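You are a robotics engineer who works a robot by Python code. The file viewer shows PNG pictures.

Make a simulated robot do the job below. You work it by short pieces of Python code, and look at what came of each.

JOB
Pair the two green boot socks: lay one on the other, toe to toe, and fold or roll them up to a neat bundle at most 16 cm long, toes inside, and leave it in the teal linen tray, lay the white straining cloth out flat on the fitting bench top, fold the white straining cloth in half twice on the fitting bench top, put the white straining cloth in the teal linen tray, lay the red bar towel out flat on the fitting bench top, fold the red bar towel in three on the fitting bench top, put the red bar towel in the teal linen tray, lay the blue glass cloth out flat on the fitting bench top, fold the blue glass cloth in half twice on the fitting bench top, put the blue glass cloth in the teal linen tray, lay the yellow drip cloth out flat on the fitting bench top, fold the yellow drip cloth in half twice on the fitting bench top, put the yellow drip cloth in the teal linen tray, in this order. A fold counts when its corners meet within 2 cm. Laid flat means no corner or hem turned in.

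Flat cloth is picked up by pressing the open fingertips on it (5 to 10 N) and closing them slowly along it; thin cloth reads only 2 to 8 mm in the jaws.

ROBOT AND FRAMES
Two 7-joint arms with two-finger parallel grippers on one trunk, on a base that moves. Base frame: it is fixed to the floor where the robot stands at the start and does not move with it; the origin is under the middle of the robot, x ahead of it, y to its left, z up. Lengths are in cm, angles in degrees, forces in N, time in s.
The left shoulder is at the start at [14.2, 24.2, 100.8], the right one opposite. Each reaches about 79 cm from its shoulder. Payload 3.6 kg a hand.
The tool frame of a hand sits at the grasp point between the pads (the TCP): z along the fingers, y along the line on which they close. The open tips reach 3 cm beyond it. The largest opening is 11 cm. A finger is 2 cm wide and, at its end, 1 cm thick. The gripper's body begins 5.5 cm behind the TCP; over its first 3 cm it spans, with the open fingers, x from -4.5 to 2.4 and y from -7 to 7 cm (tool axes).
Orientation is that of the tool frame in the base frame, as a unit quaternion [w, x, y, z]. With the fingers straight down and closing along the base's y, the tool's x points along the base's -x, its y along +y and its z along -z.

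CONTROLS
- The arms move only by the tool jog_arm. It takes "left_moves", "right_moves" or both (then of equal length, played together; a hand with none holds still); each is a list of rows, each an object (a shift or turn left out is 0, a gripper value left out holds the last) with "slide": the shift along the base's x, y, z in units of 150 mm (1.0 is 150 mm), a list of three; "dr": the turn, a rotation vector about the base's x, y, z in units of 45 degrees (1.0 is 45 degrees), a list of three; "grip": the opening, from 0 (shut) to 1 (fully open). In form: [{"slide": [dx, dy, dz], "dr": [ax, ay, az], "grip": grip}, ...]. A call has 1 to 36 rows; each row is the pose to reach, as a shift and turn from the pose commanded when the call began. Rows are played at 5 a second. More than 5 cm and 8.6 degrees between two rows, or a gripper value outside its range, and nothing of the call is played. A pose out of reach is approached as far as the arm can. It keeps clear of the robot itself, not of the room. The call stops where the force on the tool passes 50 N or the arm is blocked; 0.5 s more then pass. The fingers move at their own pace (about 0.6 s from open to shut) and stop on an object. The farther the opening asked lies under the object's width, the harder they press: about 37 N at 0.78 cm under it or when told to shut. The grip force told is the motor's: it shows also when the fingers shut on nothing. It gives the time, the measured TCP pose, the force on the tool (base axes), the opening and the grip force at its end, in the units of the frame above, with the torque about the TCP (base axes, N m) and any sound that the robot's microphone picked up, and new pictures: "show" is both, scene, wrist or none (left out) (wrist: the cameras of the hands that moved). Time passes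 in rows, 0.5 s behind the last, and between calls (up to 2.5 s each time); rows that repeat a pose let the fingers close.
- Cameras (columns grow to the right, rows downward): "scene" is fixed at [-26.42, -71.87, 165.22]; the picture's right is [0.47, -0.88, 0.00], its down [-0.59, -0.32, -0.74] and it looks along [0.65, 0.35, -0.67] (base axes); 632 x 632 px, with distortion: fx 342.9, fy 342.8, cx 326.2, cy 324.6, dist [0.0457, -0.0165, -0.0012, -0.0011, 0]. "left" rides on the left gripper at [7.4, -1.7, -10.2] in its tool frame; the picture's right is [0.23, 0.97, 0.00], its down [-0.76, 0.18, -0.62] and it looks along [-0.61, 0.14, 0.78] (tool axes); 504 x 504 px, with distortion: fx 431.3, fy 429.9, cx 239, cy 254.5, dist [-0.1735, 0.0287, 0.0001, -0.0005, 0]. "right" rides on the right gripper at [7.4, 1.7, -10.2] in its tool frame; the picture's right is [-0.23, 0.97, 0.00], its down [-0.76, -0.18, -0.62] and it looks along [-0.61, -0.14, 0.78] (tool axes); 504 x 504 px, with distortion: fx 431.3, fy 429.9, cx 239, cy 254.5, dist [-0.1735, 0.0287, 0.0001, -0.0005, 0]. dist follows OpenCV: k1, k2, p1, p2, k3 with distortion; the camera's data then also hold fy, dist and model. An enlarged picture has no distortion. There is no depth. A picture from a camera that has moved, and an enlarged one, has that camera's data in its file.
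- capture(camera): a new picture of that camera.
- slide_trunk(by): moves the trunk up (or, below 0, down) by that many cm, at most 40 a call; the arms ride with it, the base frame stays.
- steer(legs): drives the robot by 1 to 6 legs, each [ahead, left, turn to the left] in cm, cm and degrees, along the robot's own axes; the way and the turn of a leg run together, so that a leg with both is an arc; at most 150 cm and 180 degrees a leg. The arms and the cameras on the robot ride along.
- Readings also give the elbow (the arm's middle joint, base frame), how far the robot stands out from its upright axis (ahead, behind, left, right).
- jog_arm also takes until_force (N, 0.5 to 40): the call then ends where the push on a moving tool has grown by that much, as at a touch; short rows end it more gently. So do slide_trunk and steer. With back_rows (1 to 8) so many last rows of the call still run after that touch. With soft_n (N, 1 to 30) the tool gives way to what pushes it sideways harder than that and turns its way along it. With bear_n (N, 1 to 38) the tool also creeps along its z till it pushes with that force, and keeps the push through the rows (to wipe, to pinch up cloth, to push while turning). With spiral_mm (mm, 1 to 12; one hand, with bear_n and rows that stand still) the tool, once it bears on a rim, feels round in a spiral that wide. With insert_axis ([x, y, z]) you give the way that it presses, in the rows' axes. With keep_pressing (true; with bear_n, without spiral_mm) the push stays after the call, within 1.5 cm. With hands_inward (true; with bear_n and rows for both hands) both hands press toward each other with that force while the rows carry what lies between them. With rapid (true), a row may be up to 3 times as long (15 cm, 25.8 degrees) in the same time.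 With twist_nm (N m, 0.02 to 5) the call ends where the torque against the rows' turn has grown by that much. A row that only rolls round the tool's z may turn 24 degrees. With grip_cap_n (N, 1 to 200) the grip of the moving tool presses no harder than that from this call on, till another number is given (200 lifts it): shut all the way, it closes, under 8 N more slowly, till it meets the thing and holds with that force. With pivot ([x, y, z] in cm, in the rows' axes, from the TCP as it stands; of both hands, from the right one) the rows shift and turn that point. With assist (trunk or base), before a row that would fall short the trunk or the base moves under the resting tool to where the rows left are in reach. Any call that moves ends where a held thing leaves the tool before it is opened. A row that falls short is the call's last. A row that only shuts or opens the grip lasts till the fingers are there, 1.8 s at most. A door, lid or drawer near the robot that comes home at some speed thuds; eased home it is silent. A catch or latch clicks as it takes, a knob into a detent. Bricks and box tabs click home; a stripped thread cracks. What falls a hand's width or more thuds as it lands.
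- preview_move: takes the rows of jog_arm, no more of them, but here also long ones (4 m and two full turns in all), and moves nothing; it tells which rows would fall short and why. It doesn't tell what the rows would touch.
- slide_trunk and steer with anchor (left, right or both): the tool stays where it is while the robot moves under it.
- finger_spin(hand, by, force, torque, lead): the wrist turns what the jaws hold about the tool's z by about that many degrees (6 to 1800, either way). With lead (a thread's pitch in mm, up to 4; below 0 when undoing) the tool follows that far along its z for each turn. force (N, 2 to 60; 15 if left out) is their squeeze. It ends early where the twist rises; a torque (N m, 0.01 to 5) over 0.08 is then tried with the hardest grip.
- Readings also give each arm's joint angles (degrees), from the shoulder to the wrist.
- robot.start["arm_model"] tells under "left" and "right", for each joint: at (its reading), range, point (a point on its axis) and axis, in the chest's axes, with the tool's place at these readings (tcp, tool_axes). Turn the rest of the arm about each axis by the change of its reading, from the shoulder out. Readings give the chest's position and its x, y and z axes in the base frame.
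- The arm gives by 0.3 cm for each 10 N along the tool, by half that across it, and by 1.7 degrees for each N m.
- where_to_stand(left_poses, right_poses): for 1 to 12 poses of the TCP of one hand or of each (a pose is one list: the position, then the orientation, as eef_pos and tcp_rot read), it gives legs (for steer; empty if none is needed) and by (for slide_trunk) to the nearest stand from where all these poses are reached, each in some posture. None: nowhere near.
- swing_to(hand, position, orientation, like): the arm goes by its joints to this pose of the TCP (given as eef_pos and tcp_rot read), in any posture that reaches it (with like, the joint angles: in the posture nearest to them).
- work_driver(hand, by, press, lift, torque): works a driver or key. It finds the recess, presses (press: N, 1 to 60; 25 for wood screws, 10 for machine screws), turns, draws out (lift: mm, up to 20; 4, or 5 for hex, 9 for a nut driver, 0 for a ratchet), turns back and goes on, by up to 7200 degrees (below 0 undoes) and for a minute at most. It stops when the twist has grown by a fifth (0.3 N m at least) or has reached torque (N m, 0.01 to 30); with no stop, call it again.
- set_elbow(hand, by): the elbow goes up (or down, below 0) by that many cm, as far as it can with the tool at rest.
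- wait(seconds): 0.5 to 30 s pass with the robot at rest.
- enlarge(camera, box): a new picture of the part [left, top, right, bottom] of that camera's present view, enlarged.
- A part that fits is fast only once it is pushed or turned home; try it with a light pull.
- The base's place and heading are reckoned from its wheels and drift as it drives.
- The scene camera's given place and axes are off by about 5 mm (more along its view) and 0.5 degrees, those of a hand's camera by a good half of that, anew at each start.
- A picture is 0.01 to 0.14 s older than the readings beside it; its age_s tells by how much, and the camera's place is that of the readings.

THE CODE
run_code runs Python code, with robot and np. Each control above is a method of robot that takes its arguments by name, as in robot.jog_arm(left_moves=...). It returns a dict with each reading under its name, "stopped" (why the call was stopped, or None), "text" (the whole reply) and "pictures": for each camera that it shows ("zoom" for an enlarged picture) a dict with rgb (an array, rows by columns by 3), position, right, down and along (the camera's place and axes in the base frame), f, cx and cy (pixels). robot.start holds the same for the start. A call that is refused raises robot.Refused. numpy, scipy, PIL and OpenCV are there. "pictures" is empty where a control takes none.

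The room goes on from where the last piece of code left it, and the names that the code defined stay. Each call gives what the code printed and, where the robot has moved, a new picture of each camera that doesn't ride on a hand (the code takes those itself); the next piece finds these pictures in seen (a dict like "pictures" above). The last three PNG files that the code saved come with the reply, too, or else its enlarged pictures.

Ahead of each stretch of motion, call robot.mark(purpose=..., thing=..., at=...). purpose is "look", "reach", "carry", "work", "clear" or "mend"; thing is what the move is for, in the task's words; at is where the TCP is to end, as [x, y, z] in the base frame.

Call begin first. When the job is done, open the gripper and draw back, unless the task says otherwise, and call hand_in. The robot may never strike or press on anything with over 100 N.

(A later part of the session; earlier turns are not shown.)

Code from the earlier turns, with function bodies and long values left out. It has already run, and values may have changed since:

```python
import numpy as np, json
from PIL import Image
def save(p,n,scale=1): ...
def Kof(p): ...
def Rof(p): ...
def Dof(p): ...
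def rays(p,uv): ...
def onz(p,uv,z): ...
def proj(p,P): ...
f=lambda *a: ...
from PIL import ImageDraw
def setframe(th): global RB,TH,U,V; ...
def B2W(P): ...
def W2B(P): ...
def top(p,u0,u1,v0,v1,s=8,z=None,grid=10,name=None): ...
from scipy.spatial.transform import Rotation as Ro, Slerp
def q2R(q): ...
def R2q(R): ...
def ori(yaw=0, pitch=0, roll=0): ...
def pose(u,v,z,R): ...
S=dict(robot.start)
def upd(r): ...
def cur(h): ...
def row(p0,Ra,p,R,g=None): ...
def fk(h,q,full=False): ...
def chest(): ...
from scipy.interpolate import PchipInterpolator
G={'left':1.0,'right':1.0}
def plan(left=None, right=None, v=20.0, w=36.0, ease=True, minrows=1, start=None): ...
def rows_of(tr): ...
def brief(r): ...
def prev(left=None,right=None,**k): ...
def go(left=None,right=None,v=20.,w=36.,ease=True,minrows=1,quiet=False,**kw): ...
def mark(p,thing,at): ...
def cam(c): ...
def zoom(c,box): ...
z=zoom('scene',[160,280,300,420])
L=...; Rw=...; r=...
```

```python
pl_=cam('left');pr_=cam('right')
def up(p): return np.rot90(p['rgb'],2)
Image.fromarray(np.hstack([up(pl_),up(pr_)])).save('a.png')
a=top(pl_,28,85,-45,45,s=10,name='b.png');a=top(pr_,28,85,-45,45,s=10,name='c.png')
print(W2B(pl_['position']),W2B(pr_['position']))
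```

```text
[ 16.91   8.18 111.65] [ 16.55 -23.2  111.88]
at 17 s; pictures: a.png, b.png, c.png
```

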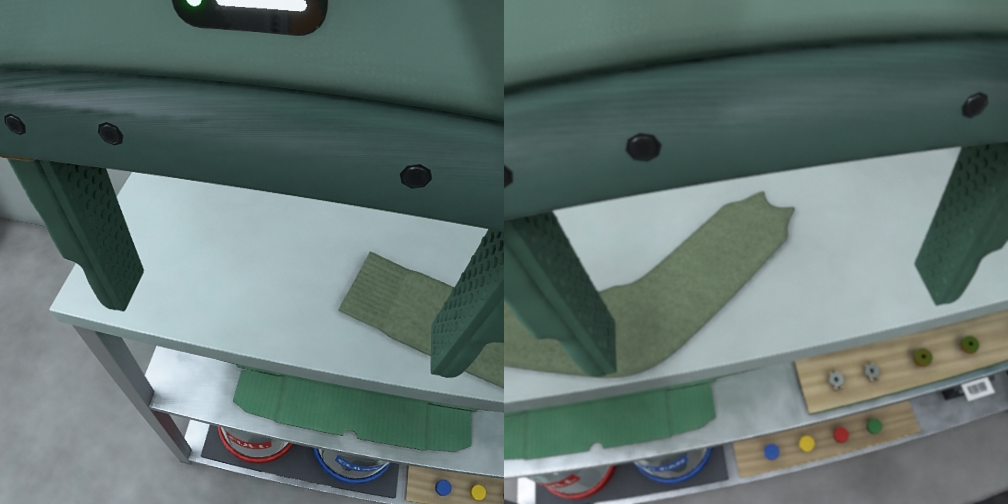

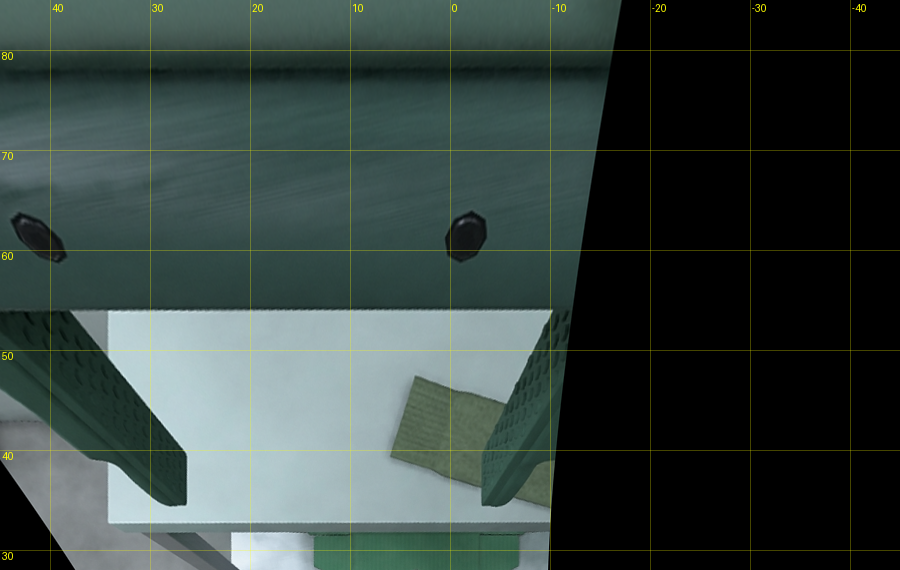

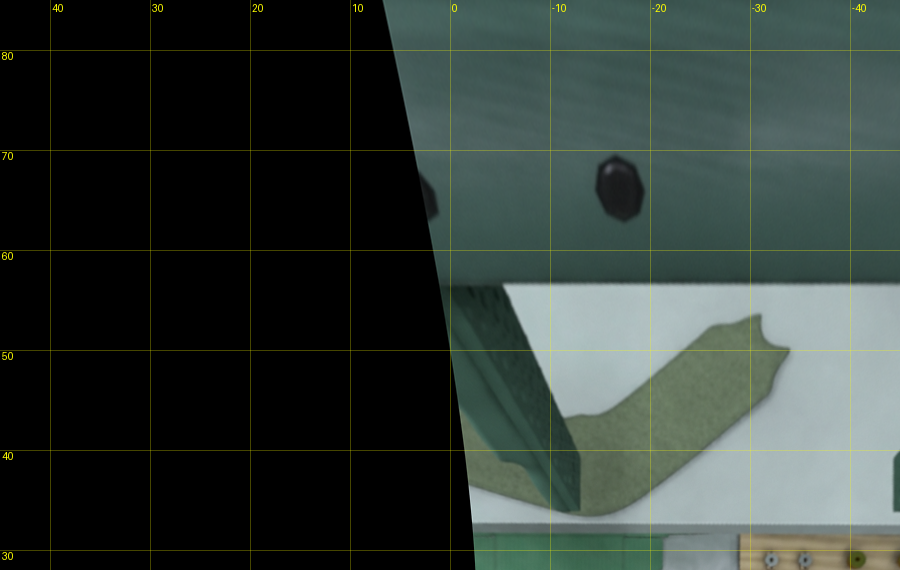

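```python
mark('reach','green boot socks',[41,-28,102])
r=upd(robot.steer(legs=[[17,-4,0.5]]));brief(r);print(r['robot x, y, heading'],r['stands out'])
pl2=cam('left');pr2=cam('right')
Image.fromarray(np.hstack([up(pl2),up(pr2)])).save('a.png')
a=top(pl2,28,85,-45,45,s=10,name='b.png');a=top(pr2,28,85,-45,45,s=10,name='c.png')
```

```text
l B=[ 40.89   6.16 101.44] F=[-0.2 -0.8 -0.3] w=10.99 gf=0 q=[53, 35, -67, 124, 111, -135, 130]
r B=[ 40.69 -28.34 101.64] F=[ 0.6 -0.4 -0.3] w=10.99 gf=0 q=[34, 46, -45, 129, 109, -136, 112]
t=19.2 stopped=None chest=[  9.9  -6.  131.9] ['stops so far: 1, the hardest at 82 N']
[8.73, -6.83, 22.0] [41.3, 32.0, 49.9, 49.7]
at 19 s; pictures: scene, a.png, b.png, c.png
```

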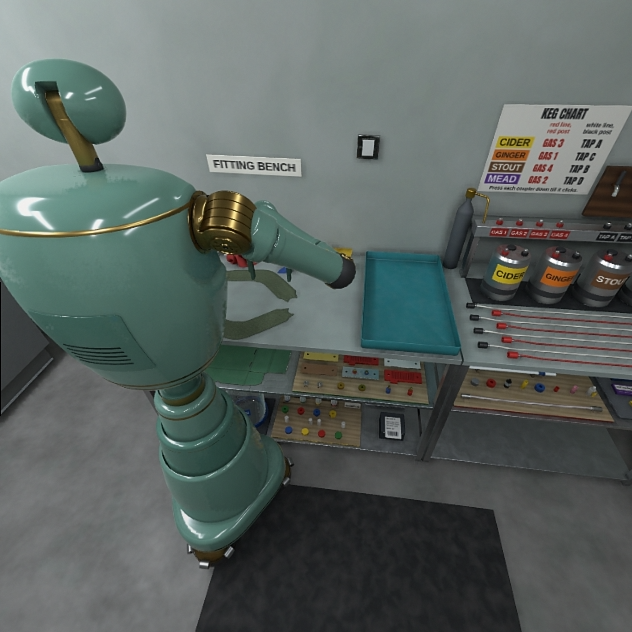

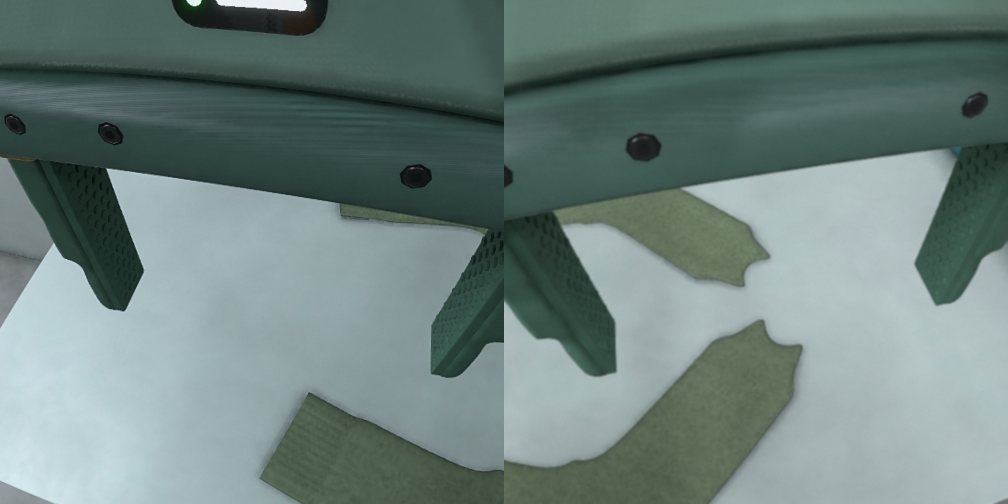

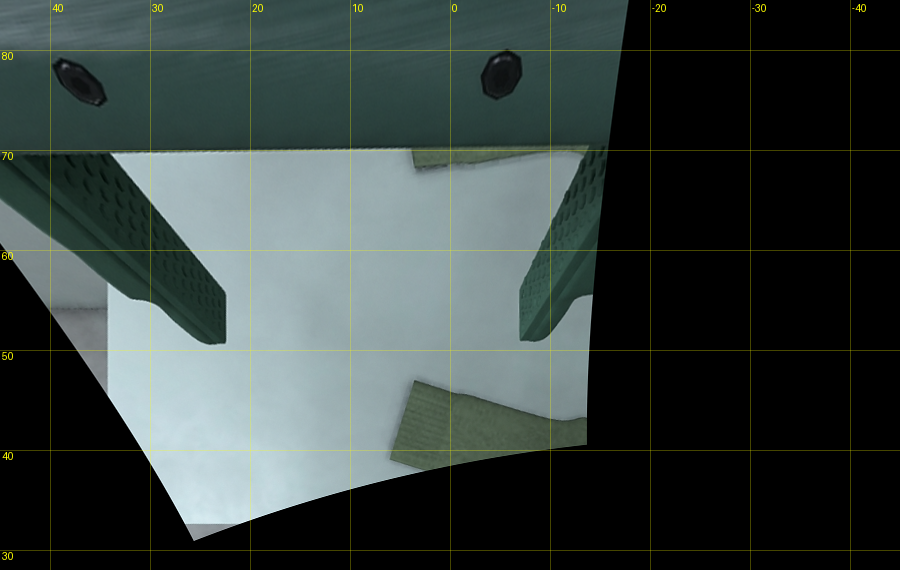

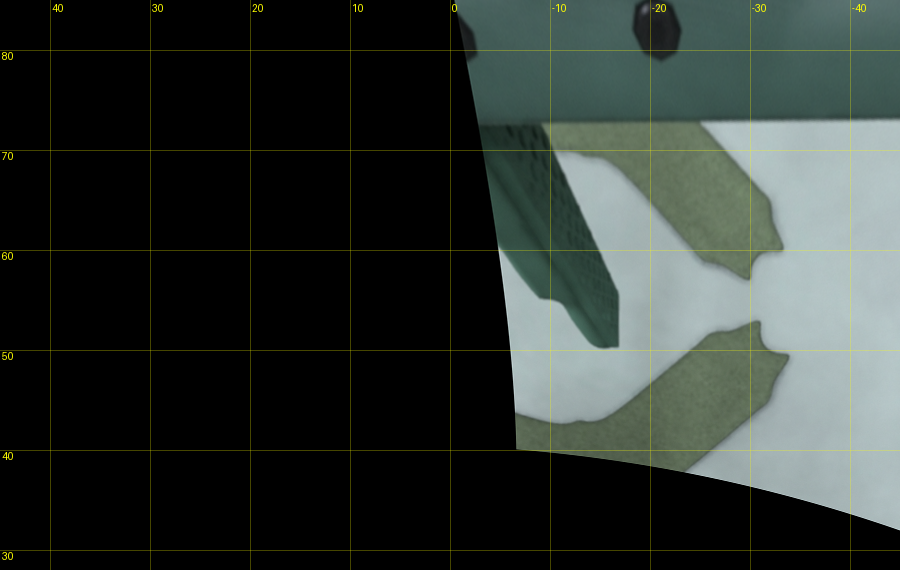

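```python
print(S['chest axes'],S['trunk travel left (down, up)'])
ZT=76.4
mark('reach','near green boot sock',[45,1.5,84])
r=upd(robot.slide_trunk(by=-19,anchor='both'));brief(r);print(r['chest axes'],r['stands out'],W2B(r['left_elbow']),W2B(r['right_elbow']))
L=[([44.5,1.5,87],ori(-85),3.2/11)];Rw=[([49.5,-26,87],ori(85),3.2/11)]
prev(L,Rw)
```

```text
[[0.9258, 0.3706, -0.0743], [-0.3734, 0.9273, -0.0271], [0.0589, 0.0528, 0.9969]] [-42.7, 33.6]
l B=[ 40.78   6.43 101.37] F=[-0.4  0.1 -0.4] w=10.99 gf=0 q=[102, 36, -70, 136, 154, -133, 152]
r B=[ 40.6  -28.27 101.93] F=[-0.6 -0.4  0.1] w=10.99 gf=0 q=[90, 56, -56, 142, 158, -139, 140]
t=22.6 stopped=None chest=[ 15.   -6.5 113. ] ['stops so far: 1, the hardest at 82 N']
[[0.9064, 0.3584, -0.2235], [-0.3734, 0.9273, -0.0272], [0.1975, 0.1081, 0.9743]] [44.7, 32.0, 50.5, 52.7] [ 41.98  30.96 113.31] [ 34.69 -57.9  109.7 ]
13 rows: every row is in reach
at 23 s; pictures: scene
```

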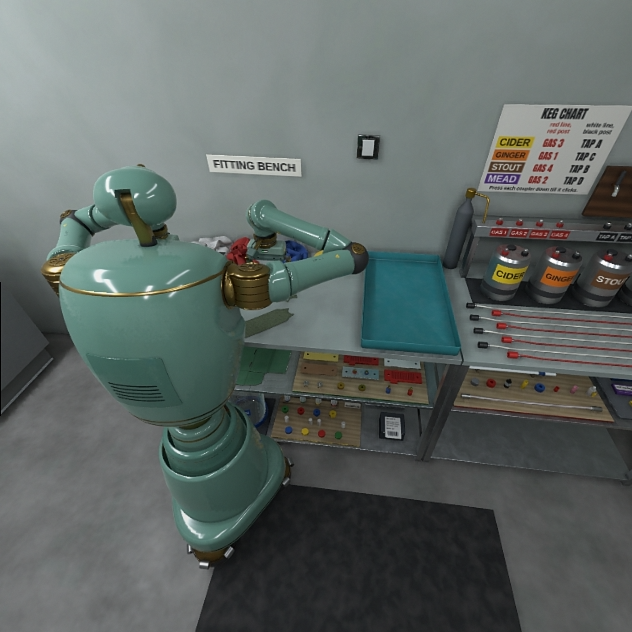

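```python
L=[([44.9,2.0,86],ori(-81),3.2/11)];Rw=[([50.2,-27.5,86],ori(99),3.2/11)]
r=go(L,Rw)
def tips(h,w=None):
    p,R=cur(h);w=S[h+'_gripper_width'] if w is None else w
    return [p+R.apply([x,y,3.0]) for y in(-w/2,w/2) for x in(-1,1)]
def view(hs=('left','right'),half=12,s=22,names=('a.png','b.png'),z=None):
    ps={h:cam(h) for h in hs};ims=[]
    for h in hs:
        c=W2B(cur(h)[0]);u0,v0=np.floor(c[0]-half),np.floor(c[1]-half)
        top(ps[h],u0,u0+2*half,v0,v0+2*half,s=s,grid=2,name='t.png',z=z);I=Image.open('t.png').convert('RGB');d=ImageDraw.Draw(I)
        T=[W2B(t) for t in tips(h)]
        xy=lambda t:((v0+2*half-t[1])*s,(u0+2*half-t[0])*s)
        d.line([xy(T[0]),xy(T[1])],fill=(255,0,255),width=2);d.line([xy(T[2]),xy(T[3])],fill=(255,0,255),width=2)
        ims.append(np.array(I))
    Image.fromarray(np.hstack([up(ps[h]) for h in hs])).save(names[0]);Image.fromarray(np.hstack(ims)).save(names[1])
    return ps
ps=view()
```

```text
l B=[44.86  1.79 86.15] F=[-0.3  0.6 -0.1] w=3.18 gf=0 q=[72, 28, -72, 126, 122, -140, 63]
r B=[ 49.91 -27.76  86.02] F=[-0.   0.2 -0.7] w=3.19 gf=0 q=[56, 43, -49, 122, 119, -140, 17]
t=27.2 stopped=None chest=[ 15.1  -6.5 112.7] ["left joints allow a turn about the tool's z of: [240.0, -130.0]", "right joints allow a turn about the tool's z of: [160.0, -200.0]", 'stops so far: 1, the hardest at 82 N']
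at 27 s; pictures: scene, t.png, a.png, b.png
```

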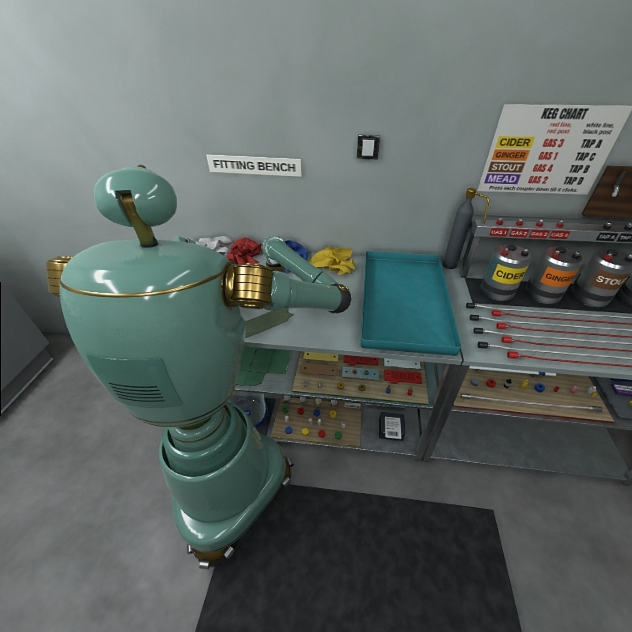

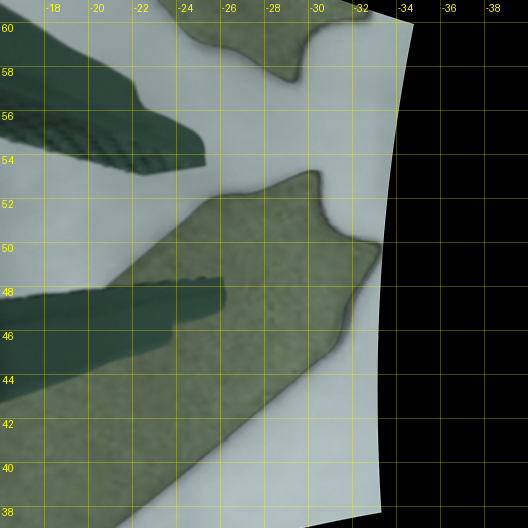

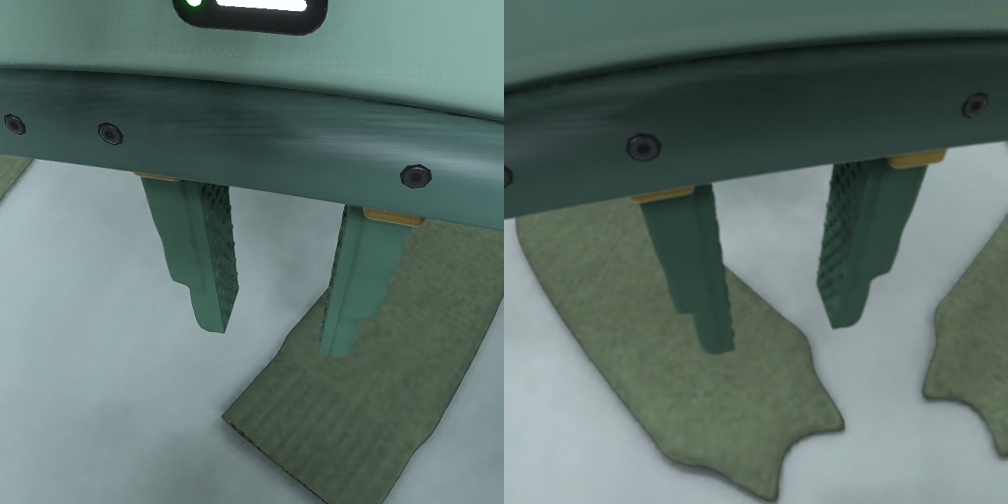

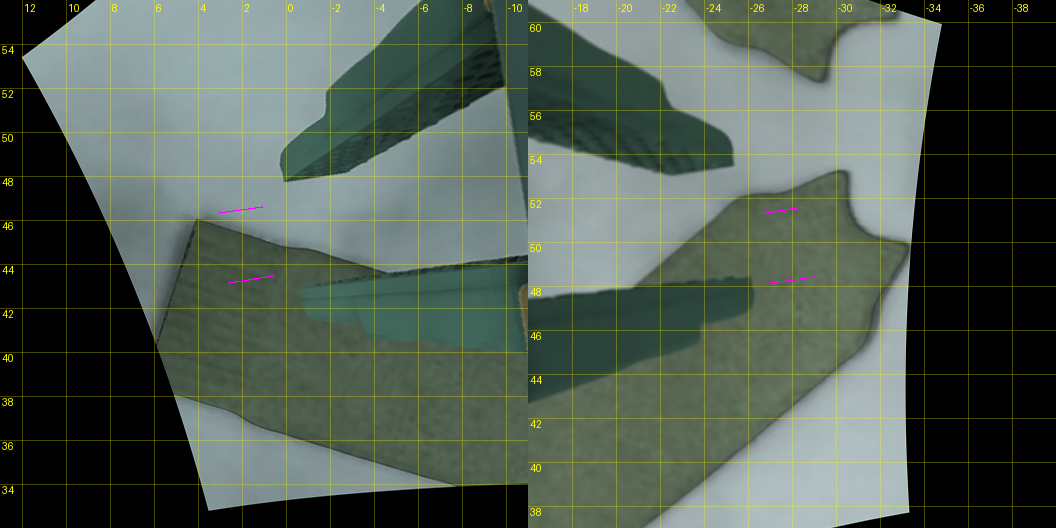

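```python
ps3=ps
mark('reach','near green boot sock',[43.7,2.2,79.3])
r=go([([43.7,2.2,80.6],ori(-81))],[([50.3,-27.7,80.6],ori(99))],v=10)
def still(g): return {'slide':[0,0,0],'dr':[0,0,0],'grip':float(g)}
r=upd(robot.jog_arm(left_moves=[still(G['left'])]*6,right_moves=[still(G['right'])]*6,bear_n=7));brief(r)
```

```text
l B=[43.63  2.13 80.47] F=[ 0.6 -0.4 -0.8] w=3.18 gf=0 q=[58, 28, -70, 125, 108, -139, 56]
r B=[ 50.4  -27.74  80.38] F=[0.5 0.2 0.3] w=3.19 gf=0 q=[45, 39, -44, 117, 104, -136, 6]
t=28.5 stopped=None chest=[ 15.1  -6.4 112.7] ["left joints allow a turn about the tool's z of: [230.0, -130.0]", "right joints allow a turn about the tool's z of: [170.0, -190.0]", 'stops so far: 1, the hardest at 82 N']
l B=[43.45  2.   79.23] F=[ 0.3 -0.3  3.8] w=3.18 gf=0 q=[55, 28, -69, 124, 104, -138, 54]
r B=[ 50.48 -27.59  79.23] F=[1.8 0.6 7. ] w=3.17 gf=0 q=[43, 38, -44, 116, 100, -134, 4]
t=30.1 stopped=None chest=[ 15.   -6.5 112.8] ['left_mean force: [0.3, -0.12, 0.23]', 'right_mean force: [0.11, -0.2, 1.31]', "left joints allow a turn about the tool's z of: [230.0, -130.0]", "right joints allow a turn about the tool's z of: [170.0, -190.0]", 'stops so far: 1, the hardest at 82 N']
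at 30 s; pictures: scene
```

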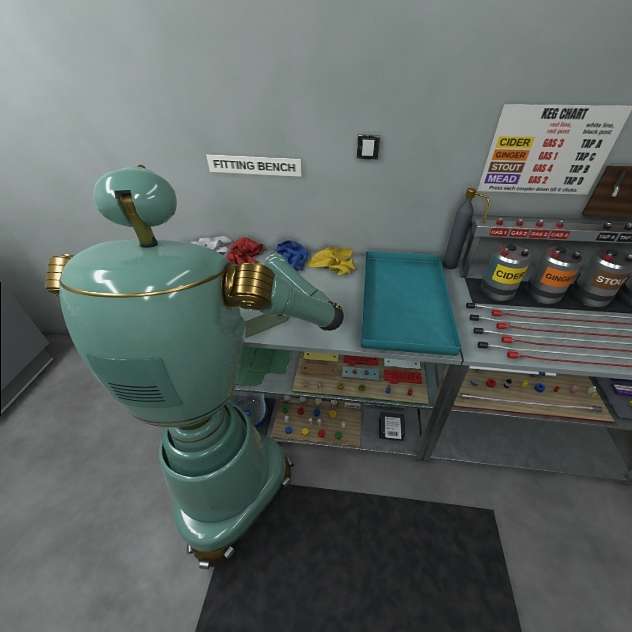

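```python
def pinch(hs,n=7,pre=2,step=0.4,post=2,**kw):
    N=int(np.ceil(max(G[h] for h in hs)*11/step))
    mv={h+'_moves':[still(G[h])]*pre+[still(G[h]*(1-(i+1)/N)) for i in range(N)]+[still(0)]*post for h in hs}
    r=upd(robot.jog_arm(**mv,bear_n=n,**kw))
    for h in hs:G[h]=0.
    brief(r);return r
r=pinch(('left','right'))
def raw(hs=('left','right'),name='a.png'):
    ps={h:cam(h) for h in hs};Image.fromarray(np.hstack([up(ps[h]) for h in hs])).save(name);return ps
ps=raw()
```

```text
l B=[43.43  1.96 79.21] F=[0.1 1.3 6.1] w=0.32 gf=35 q=[56, 28, -69, 124, 104, -138, 53]
r B=[ 50.48 -27.59  79.23] F=[-0.4 -0.8  7.9] w=0.55 gf=5 q=[43, 38, -44, 116, 100, -134, 4]
t=37.8 stopped=None chest=[ 15.   -6.5 112.8] ['left_mean force: [-0.06, 0.17, 6.86]', 'right_mean force: [-0.77, -0.6, 6.95]', "left joints allow a turn about the tool's z of: [230.0, -130.0]", "right joints allow a turn about the tool's z of: [170.0, -190.0]", 'stops so far: 1, the hardest at 82 N']
at 38 s; pictures: scene, a.png
```

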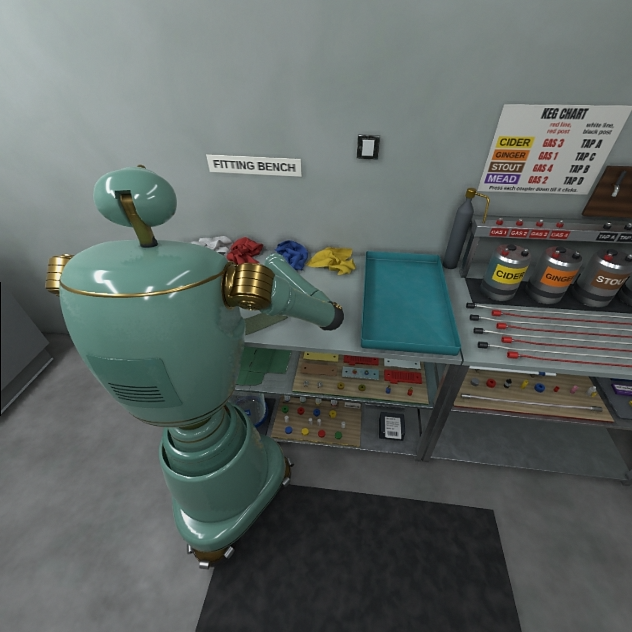

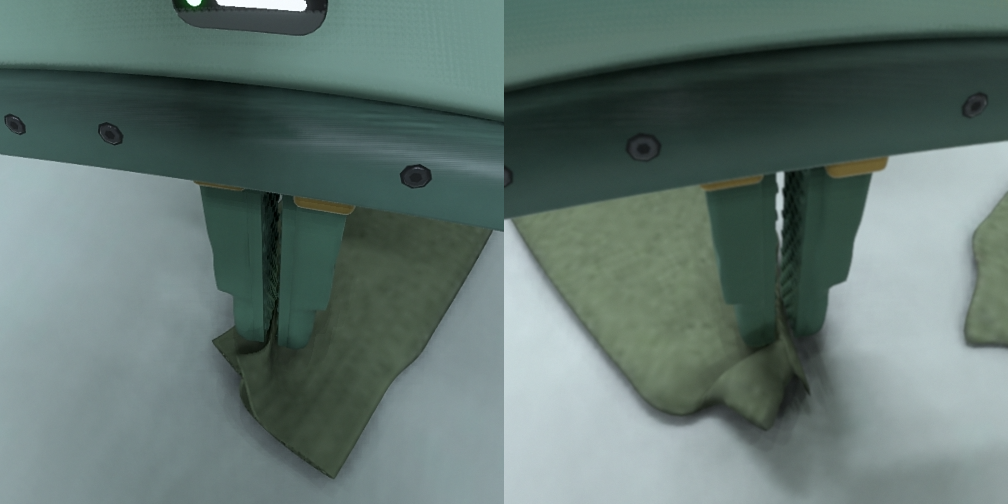

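```python
ZT=76.1
def lean(R,dirdeg,ang):
    a=np.radians(dirdeg);d=B2W([np.cos(a),np.sin(a),0]);ax=np.cross([0,0,-1.],d)
    return Ro.from_rotvec(ax*np.radians(ang))*R
def T(u,v,h,R,g=None):
    # waypoint given by the fingertip place, h above the bench top
    return (np.array([u,v,ZT+h])-W2B(R.apply([0,0,3.])),R,None if g is None else g/11)
nA=np.array([0.952,-0.306]);gl=np.array([71.0,1.1]);gr=np.array([61.9,-27.5])
def both(off,h,t):
    a=gl+nA*off;b=gr+nA*off
    return T(a[0],a[1],h,lean(ori(-108),-18,t)),T(b[0],b[1],h,lean(ori(72),-18,t))
L=[T(43.5,1.9,6,ori(-81)),T(50,1.8,16,lean(ori(-88),0,4))];Rw=[T(50.4,-27.6,6,ori(99)),T(52.5,-28.0,16,lean(ori(92),0,4))]
a,b=both(0,17.5,20);L.append(a);Rw.append(b)
a,b=both(13.5,16,30);L.append(a);Rw.append(b)
mark('carry','near green boot sock',L[-1][0])
if 'every' in prev(L,Rw): r=go(L,Rw,v=14)
ps=raw();z=zoom('scene',[190,210,340,360]);save(z,'b.png')
```

```text
14 rows: every row is in reach
l B=[82.62 -2.53 94.47] F=[-0.7 -0.3  0.2] w=0.32 gf=35 q=[90, -6, -44, 34, 61, -87, -54]
r B=[ 73.21 -31.14  94.77] F=[ 0.1 -0.3  0. ] w=0.32 gf=37 q=[75, 31, -49, 88, 78, -117, 5]
t=43.2 stopped=None chest=[ 15.1  -6.4 112.9] ["left joints allow a turn about the tool's z of: [110.0, -240.0]", "right joints allow a turn about the tool's z of: [220.0, -180.0]", 'stops so far: 1, the hardest at 82 N']
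at 44 s; pictures: scene, a.png, b.png
```

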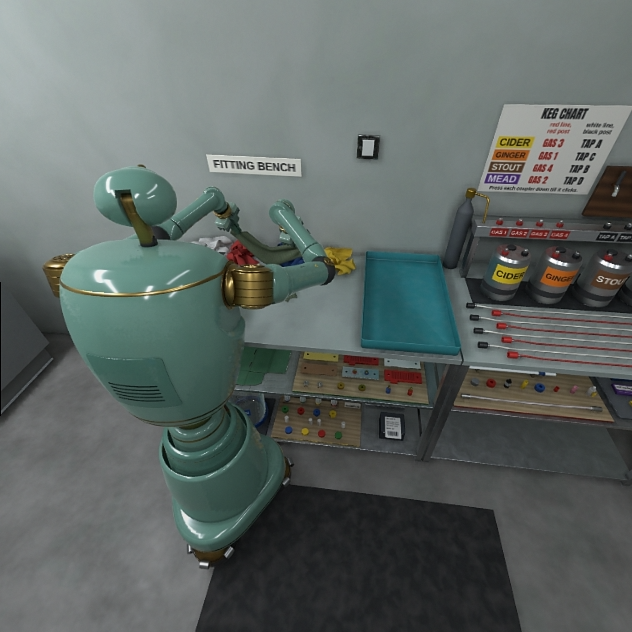

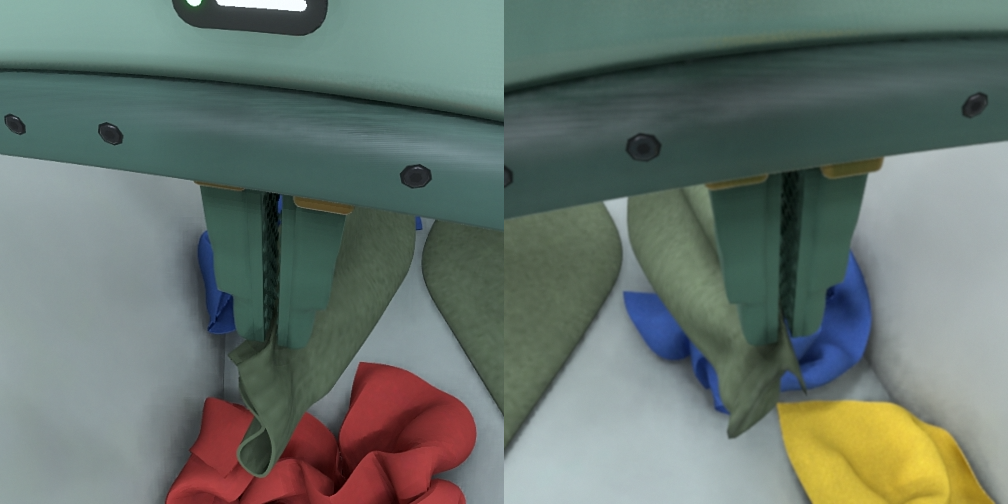

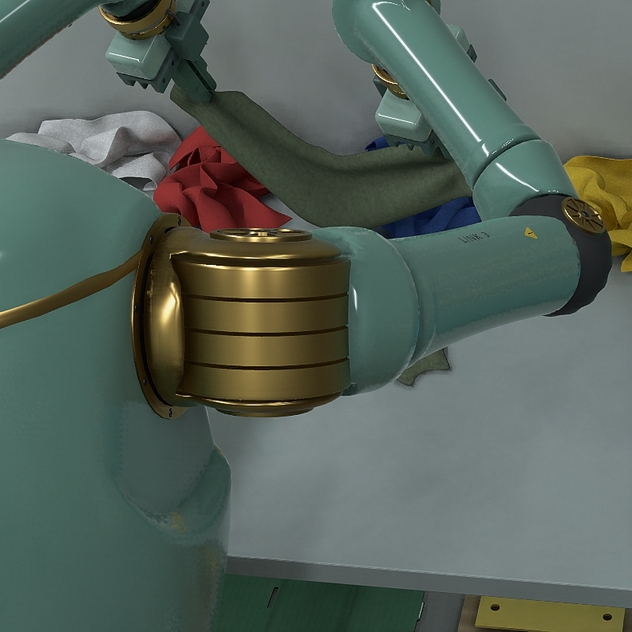

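```python
L=[];Rw=[]
for off,h in((13.5,12.5),(10.5,10.8),(6,7.8),(2.5,4.3),(0.2,1.8)):
    a,b=both(off,h,30);L.append(a);Rw.append(b)
mark('carry','near green boot sock onto the other',L[-1][0])
if 'every' in prev(L,Rw): r=go(L,Rw,v=8)
ps=view(half=14,s=18);z=zoom('scene',[200,220,320,340]);save(z,'c.png')
```

```text
7 rows: every row is in reach
l B=[69.68  1.49 80.56] F=[ 0.4  0.2 -0.3] w=0.32 gf=34 q=[56, 16, -47, 86, 55, -96, -34]
r B=[ 60.56 -27.07  80.17] F=[ 0.4 -0.1  0.1] w=0.32 gf=37 q=[53, 37, -58, 111, 60, -111, 21]
t=47.5 stopped=None chest=[ 15.1  -6.4 112.9] ["left joints allow a turn about the tool's z of: [140.0, -180.0]", "right joints allow a turn about the tool's z of: [200.0, -210.0]", 'stops so far: 1, the hardest at 82 N']
at 47 s; pictures: scene, a.png, b.png, c.png
```

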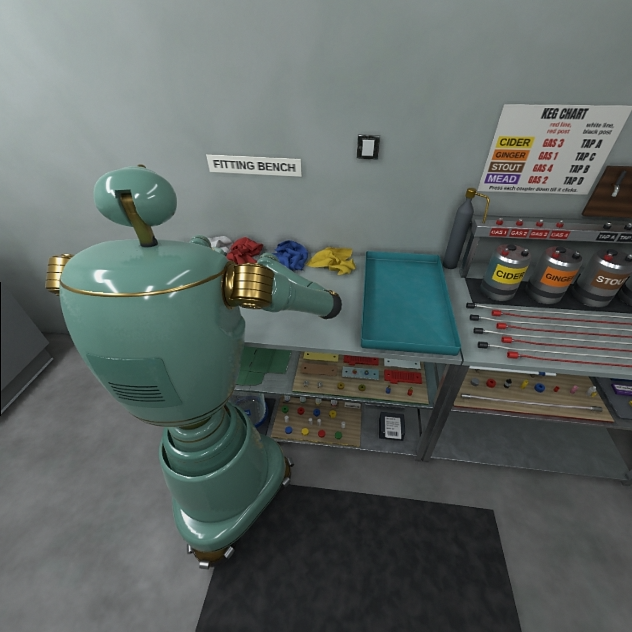

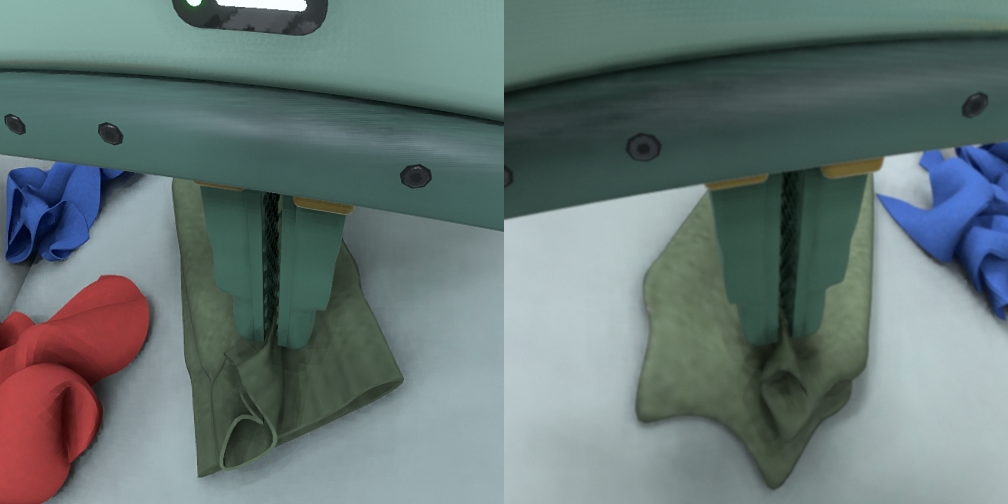

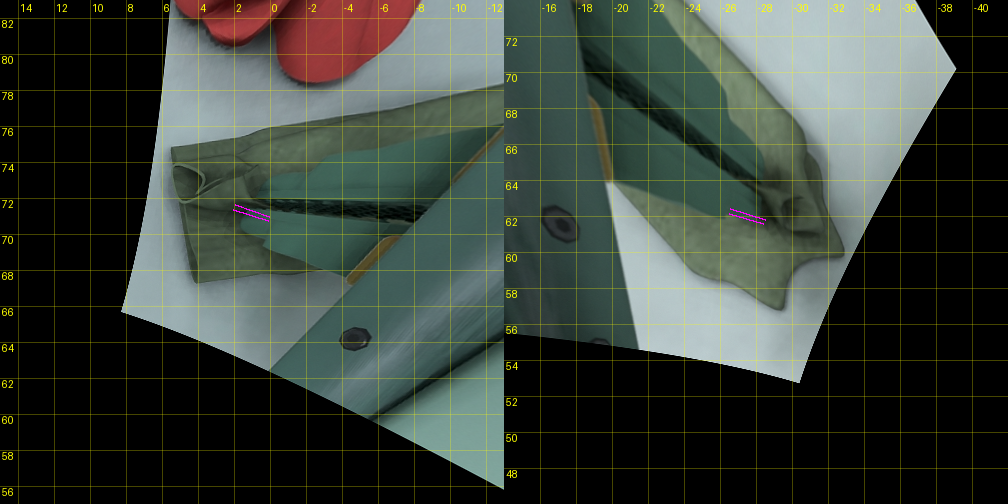

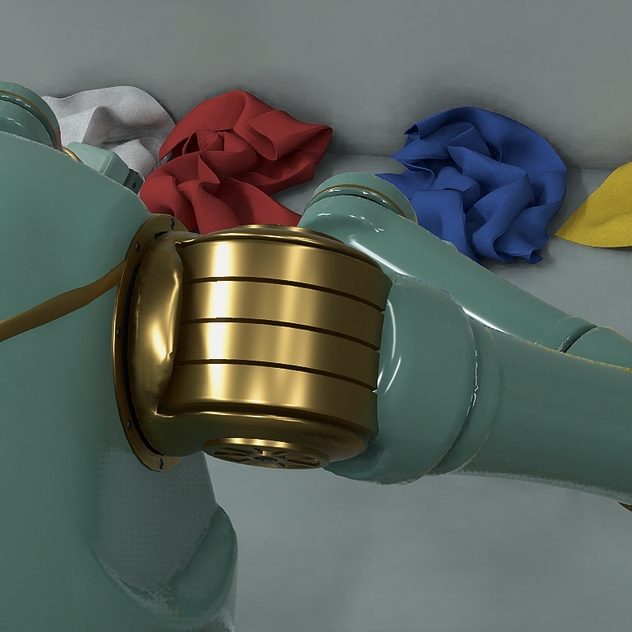

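```python
def both2(off,h,t,g):
    a=gl+nA*off;b=gr+nA*off
    return T(a[0],a[1],h,lean(ori(-108),-18,t),g),T(b[0],b[1],h,lean(ori(72),-18,t),g)
mark('clear','green boot socks',[66,3,92])
a,b=both2(-1.2,2.0,30,3.0)
go([a],[b],minrows=3,quiet=True)
a,b=both2(-3.5,3.5,26,3.5)
L=[a,T(66,4,14,ori(-95),4.5)];Rw=[b,T(60,-30,14,ori(72),4.5)]
r=go(L,Rw,v=14)
ps=view(half=16,s=16)
```

```text
l B=[66.31  4.   93.27] F=[-0.3  0.1 -0.1] w=4.49 gf=0 q=[84, 16, -58, 75, 120, -143, 11]
r B=[ 59.85 -29.9   93.  ] F=[-0.3  0.3  0.5] w=4.47 gf=0 q=[76, 41, -54, 101, 126, -139, 32]
t=51.7 stopped=None chest=[ 15.1  -6.4 112.9] ["left joints allow a turn about the tool's z of: [190.0, -210.0]", "right joints allow a turn about the tool's z of: [180.0, -220.0]", 'stops so far: 1, the hardest at 82 N']
at 52 s; pictures: scene, t.png, a.png, b.png
```

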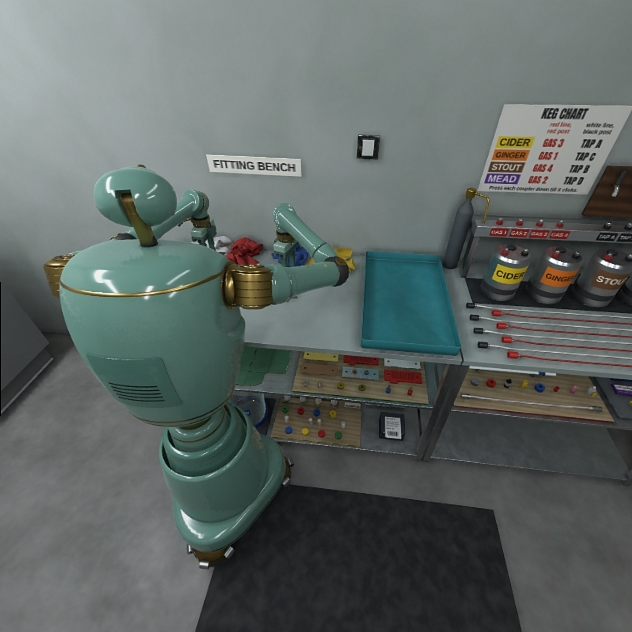

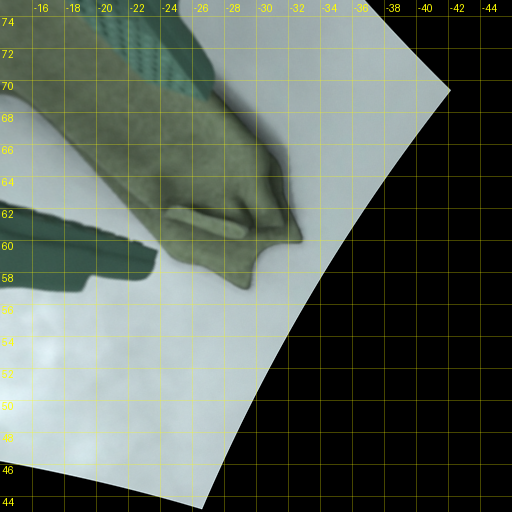

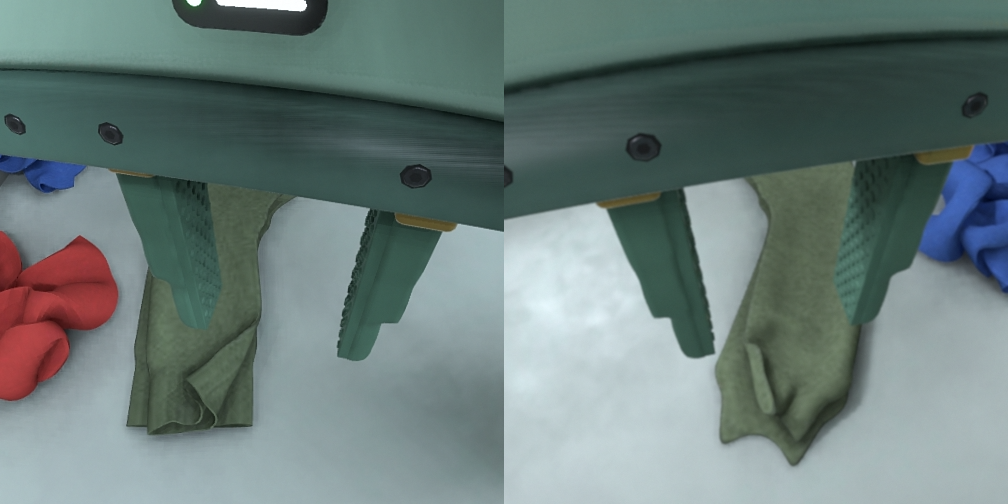

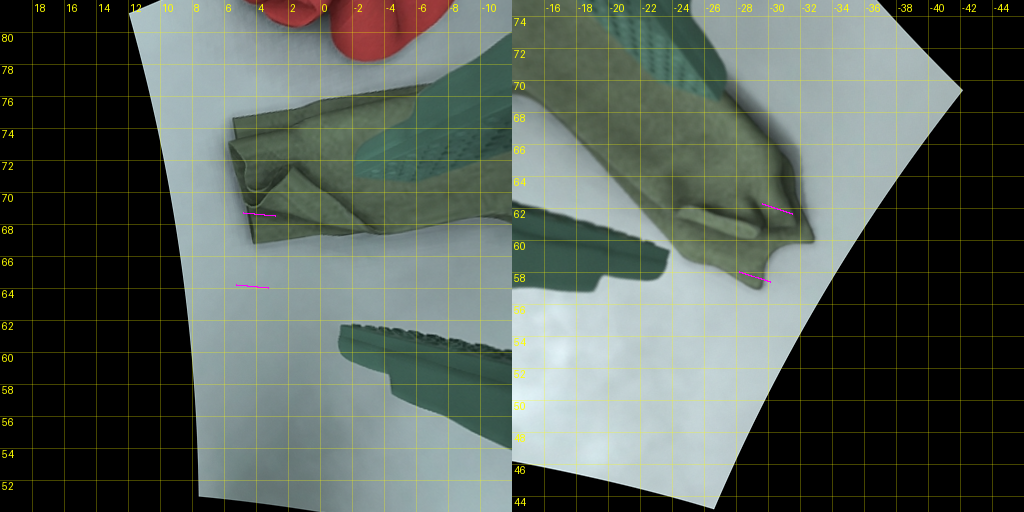

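```python
ps_sock=ps
Rt=lean(ori(136),46,5)
mark('reach','toes of the green boot socks',T(60.6,-28.9,0.3,Rt)[0])
W=[T(60.4,-29.2,5,Rt,5.8),T(60.6,-28.9,1.5,Rt,5.8)]
if 'every' in prev(None,W): r=go(None,W,v=14)
ps=view(half=14,s=18)
```

```text
11 rows: every row is in reach
l B=[66.3   3.99 93.28] F=[-0.1 -0.4  0.1] w=4.49 gf=0 q=[85, 16, -58, 75, 120, -143, 11]
r B=[ 60.51 -29.05  80.57] F=[-0.3  0.7 -0.5] w=5.89 gf=0 q=[49, 28, -35, 96, 94, -132, -52]
t=54.6 stopped=None chest=[ 15.1  -6.5 112.9] ["right joints allow a turn about the tool's z of: [220.0, -120.0]", 'stops so far: 1, the hardest at 82 N']
at 55 s; pictures: scene, t.png, a.png, b.png
```

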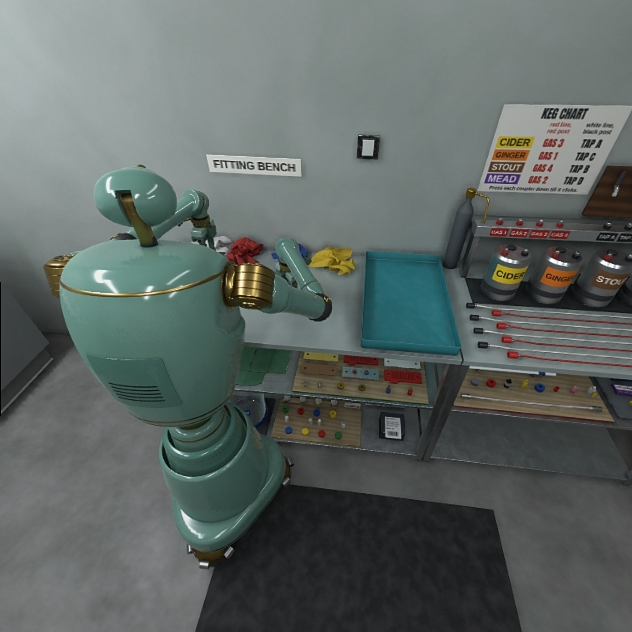

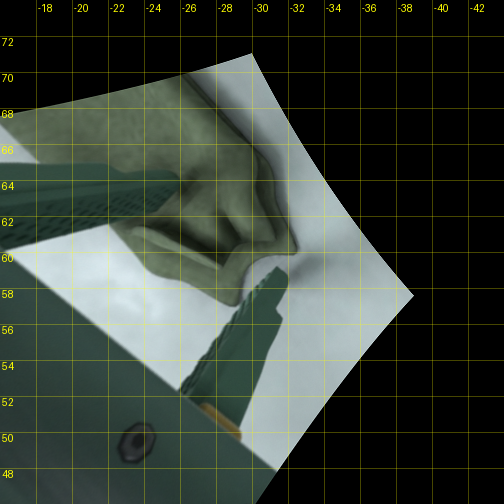

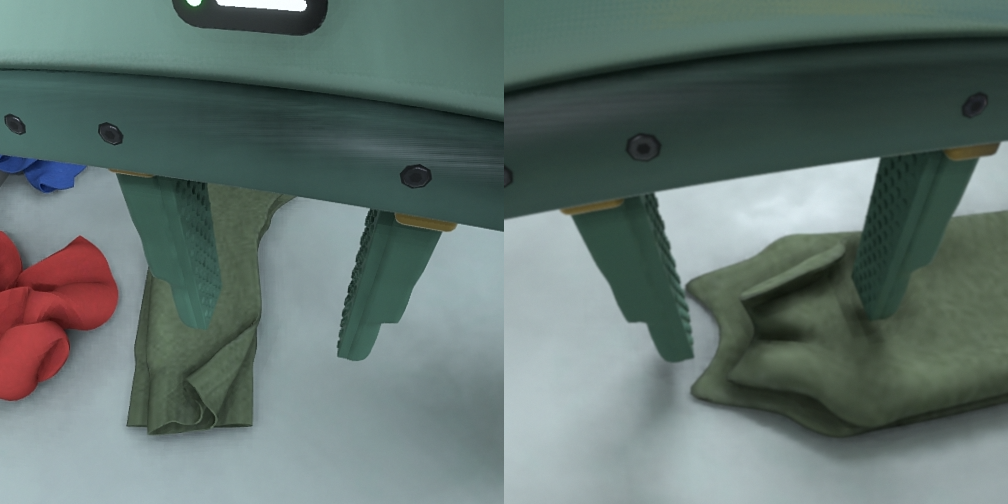

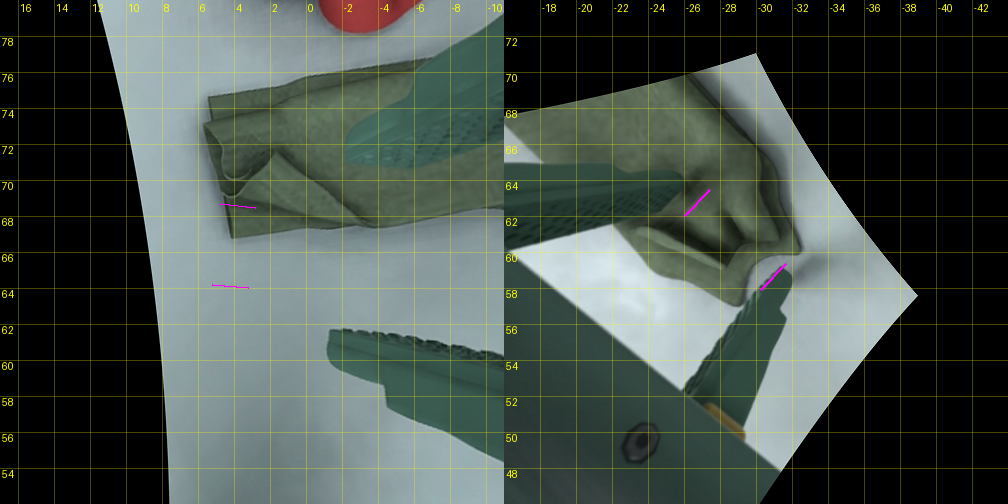

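```python
def pinch(hs,n=7,pre=5,step=0.42,post=2,shift=None,**kw):
    # shift: {hand: bench-frame (du,dv)} reached as the fingers shut
    N=int(np.ceil(max(G[h] for h in hs)*11/step));mv={}
    for h in hs:
        s=B2W(list((shift or {}).get(h,(0,0)))+[0])/15
        mk=lambda f,g:{'slide':[float(a) for a in s*f],'dr':[0,0,0],'grip':float(max(0,g))}
        mv[h+'_moves']=[mk(0,G[h])]*pre+[mk((i+1)/N,G[h]*(1-(i+1)/N)) for i in range(N)]+[mk(1,0)]*post
    r=upd(robot.jog_arm(**mv,bear_n=n,**kw))
    for h in hs:G[h]=0.
    brief(r);return r
def dv(a,l=1.): return np.array([np.cos(np.radians(a)),np.sin(np.radians(a))])*l
mark('work','fold the toes of the green boot socks',T(62.4,-27,0.2,Rt)[0])
r=pinch(('right',),pre=7,shift={'right':dv(46,2.4)})
ps=raw()
```

```text
l B=[66.25  3.89 93.34] F=[ 0.5 -0.4  1. ] w=4.49 gf=0 q=[85, 16, -58, 76, 120, -143, 11]
r B=[ 62.2  -27.22  79.43] F=[-1.3 -1.1  5.2] w=0.45 gf=37 q=[51, 24, -36, 90, 89, -128, -56]
t=59.3 stopped=None chest=[ 15.1  -6.5 112.9] ['left_mean force: [-0.29, 0.09, -0.16]', 'right_mean force: [-0.85, -1.01, 6.96]', "right joints allow a turn about the tool's z of: [260.0, -110.0]", 'stops so far: 1, the hardest at 82 N']
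at 59 s; pictures: scene, a.png
```

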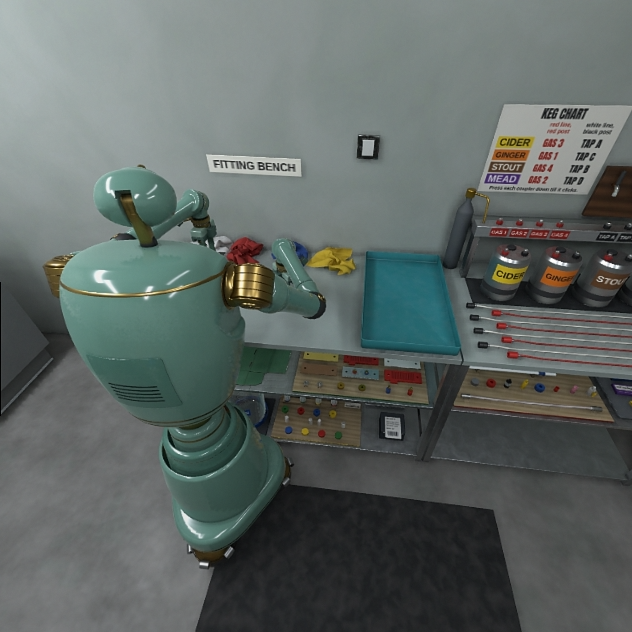

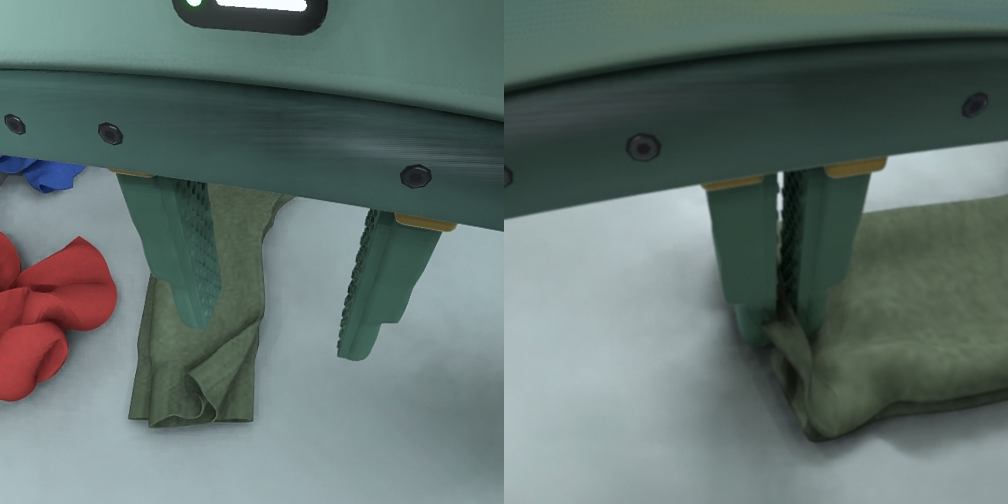

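```python
Rm=lean(ori(148),-22,12);Re=lean(lean(ori(158),-22,22),248,6)
W=[T(63.0,-26.4,3.0,lean(ori(138),20,6)),T(65.3,-24.0,5.8,lean(ori(142),0,8)),T(68.4,-20.6,7.0,Rm)]
prev(None,W+[T(71.3,-14,1.8,Re)])
r=go(None,W,v=9)
ps=raw();z=zoom('scene',[230,230,330,330]);save(z,'b.png')
```

```text
7 rows: every row is in reach
l B=[66.28  3.89 93.32] F=[ 0.1 -0.7 -0.3] w=4.49 gf=0 q=[85, 16, -58, 76, 120, -143, 11]
r B=[ 67.96 -20.37  85.71] F=[ 0.5 -0.2  0.9] w=0.45 gf=37 q=[66, 13, -44, 80, 84, -134, -58]
t=61.9 stopped=None chest=[ 15.1  -6.5 112.9] ["right joints allow a turn about the tool's z of: [260.0, -110.0]", 'stops so far: 1, the hardest at 82 N']
at 62 s; pictures: scene, a.png, b.png
```

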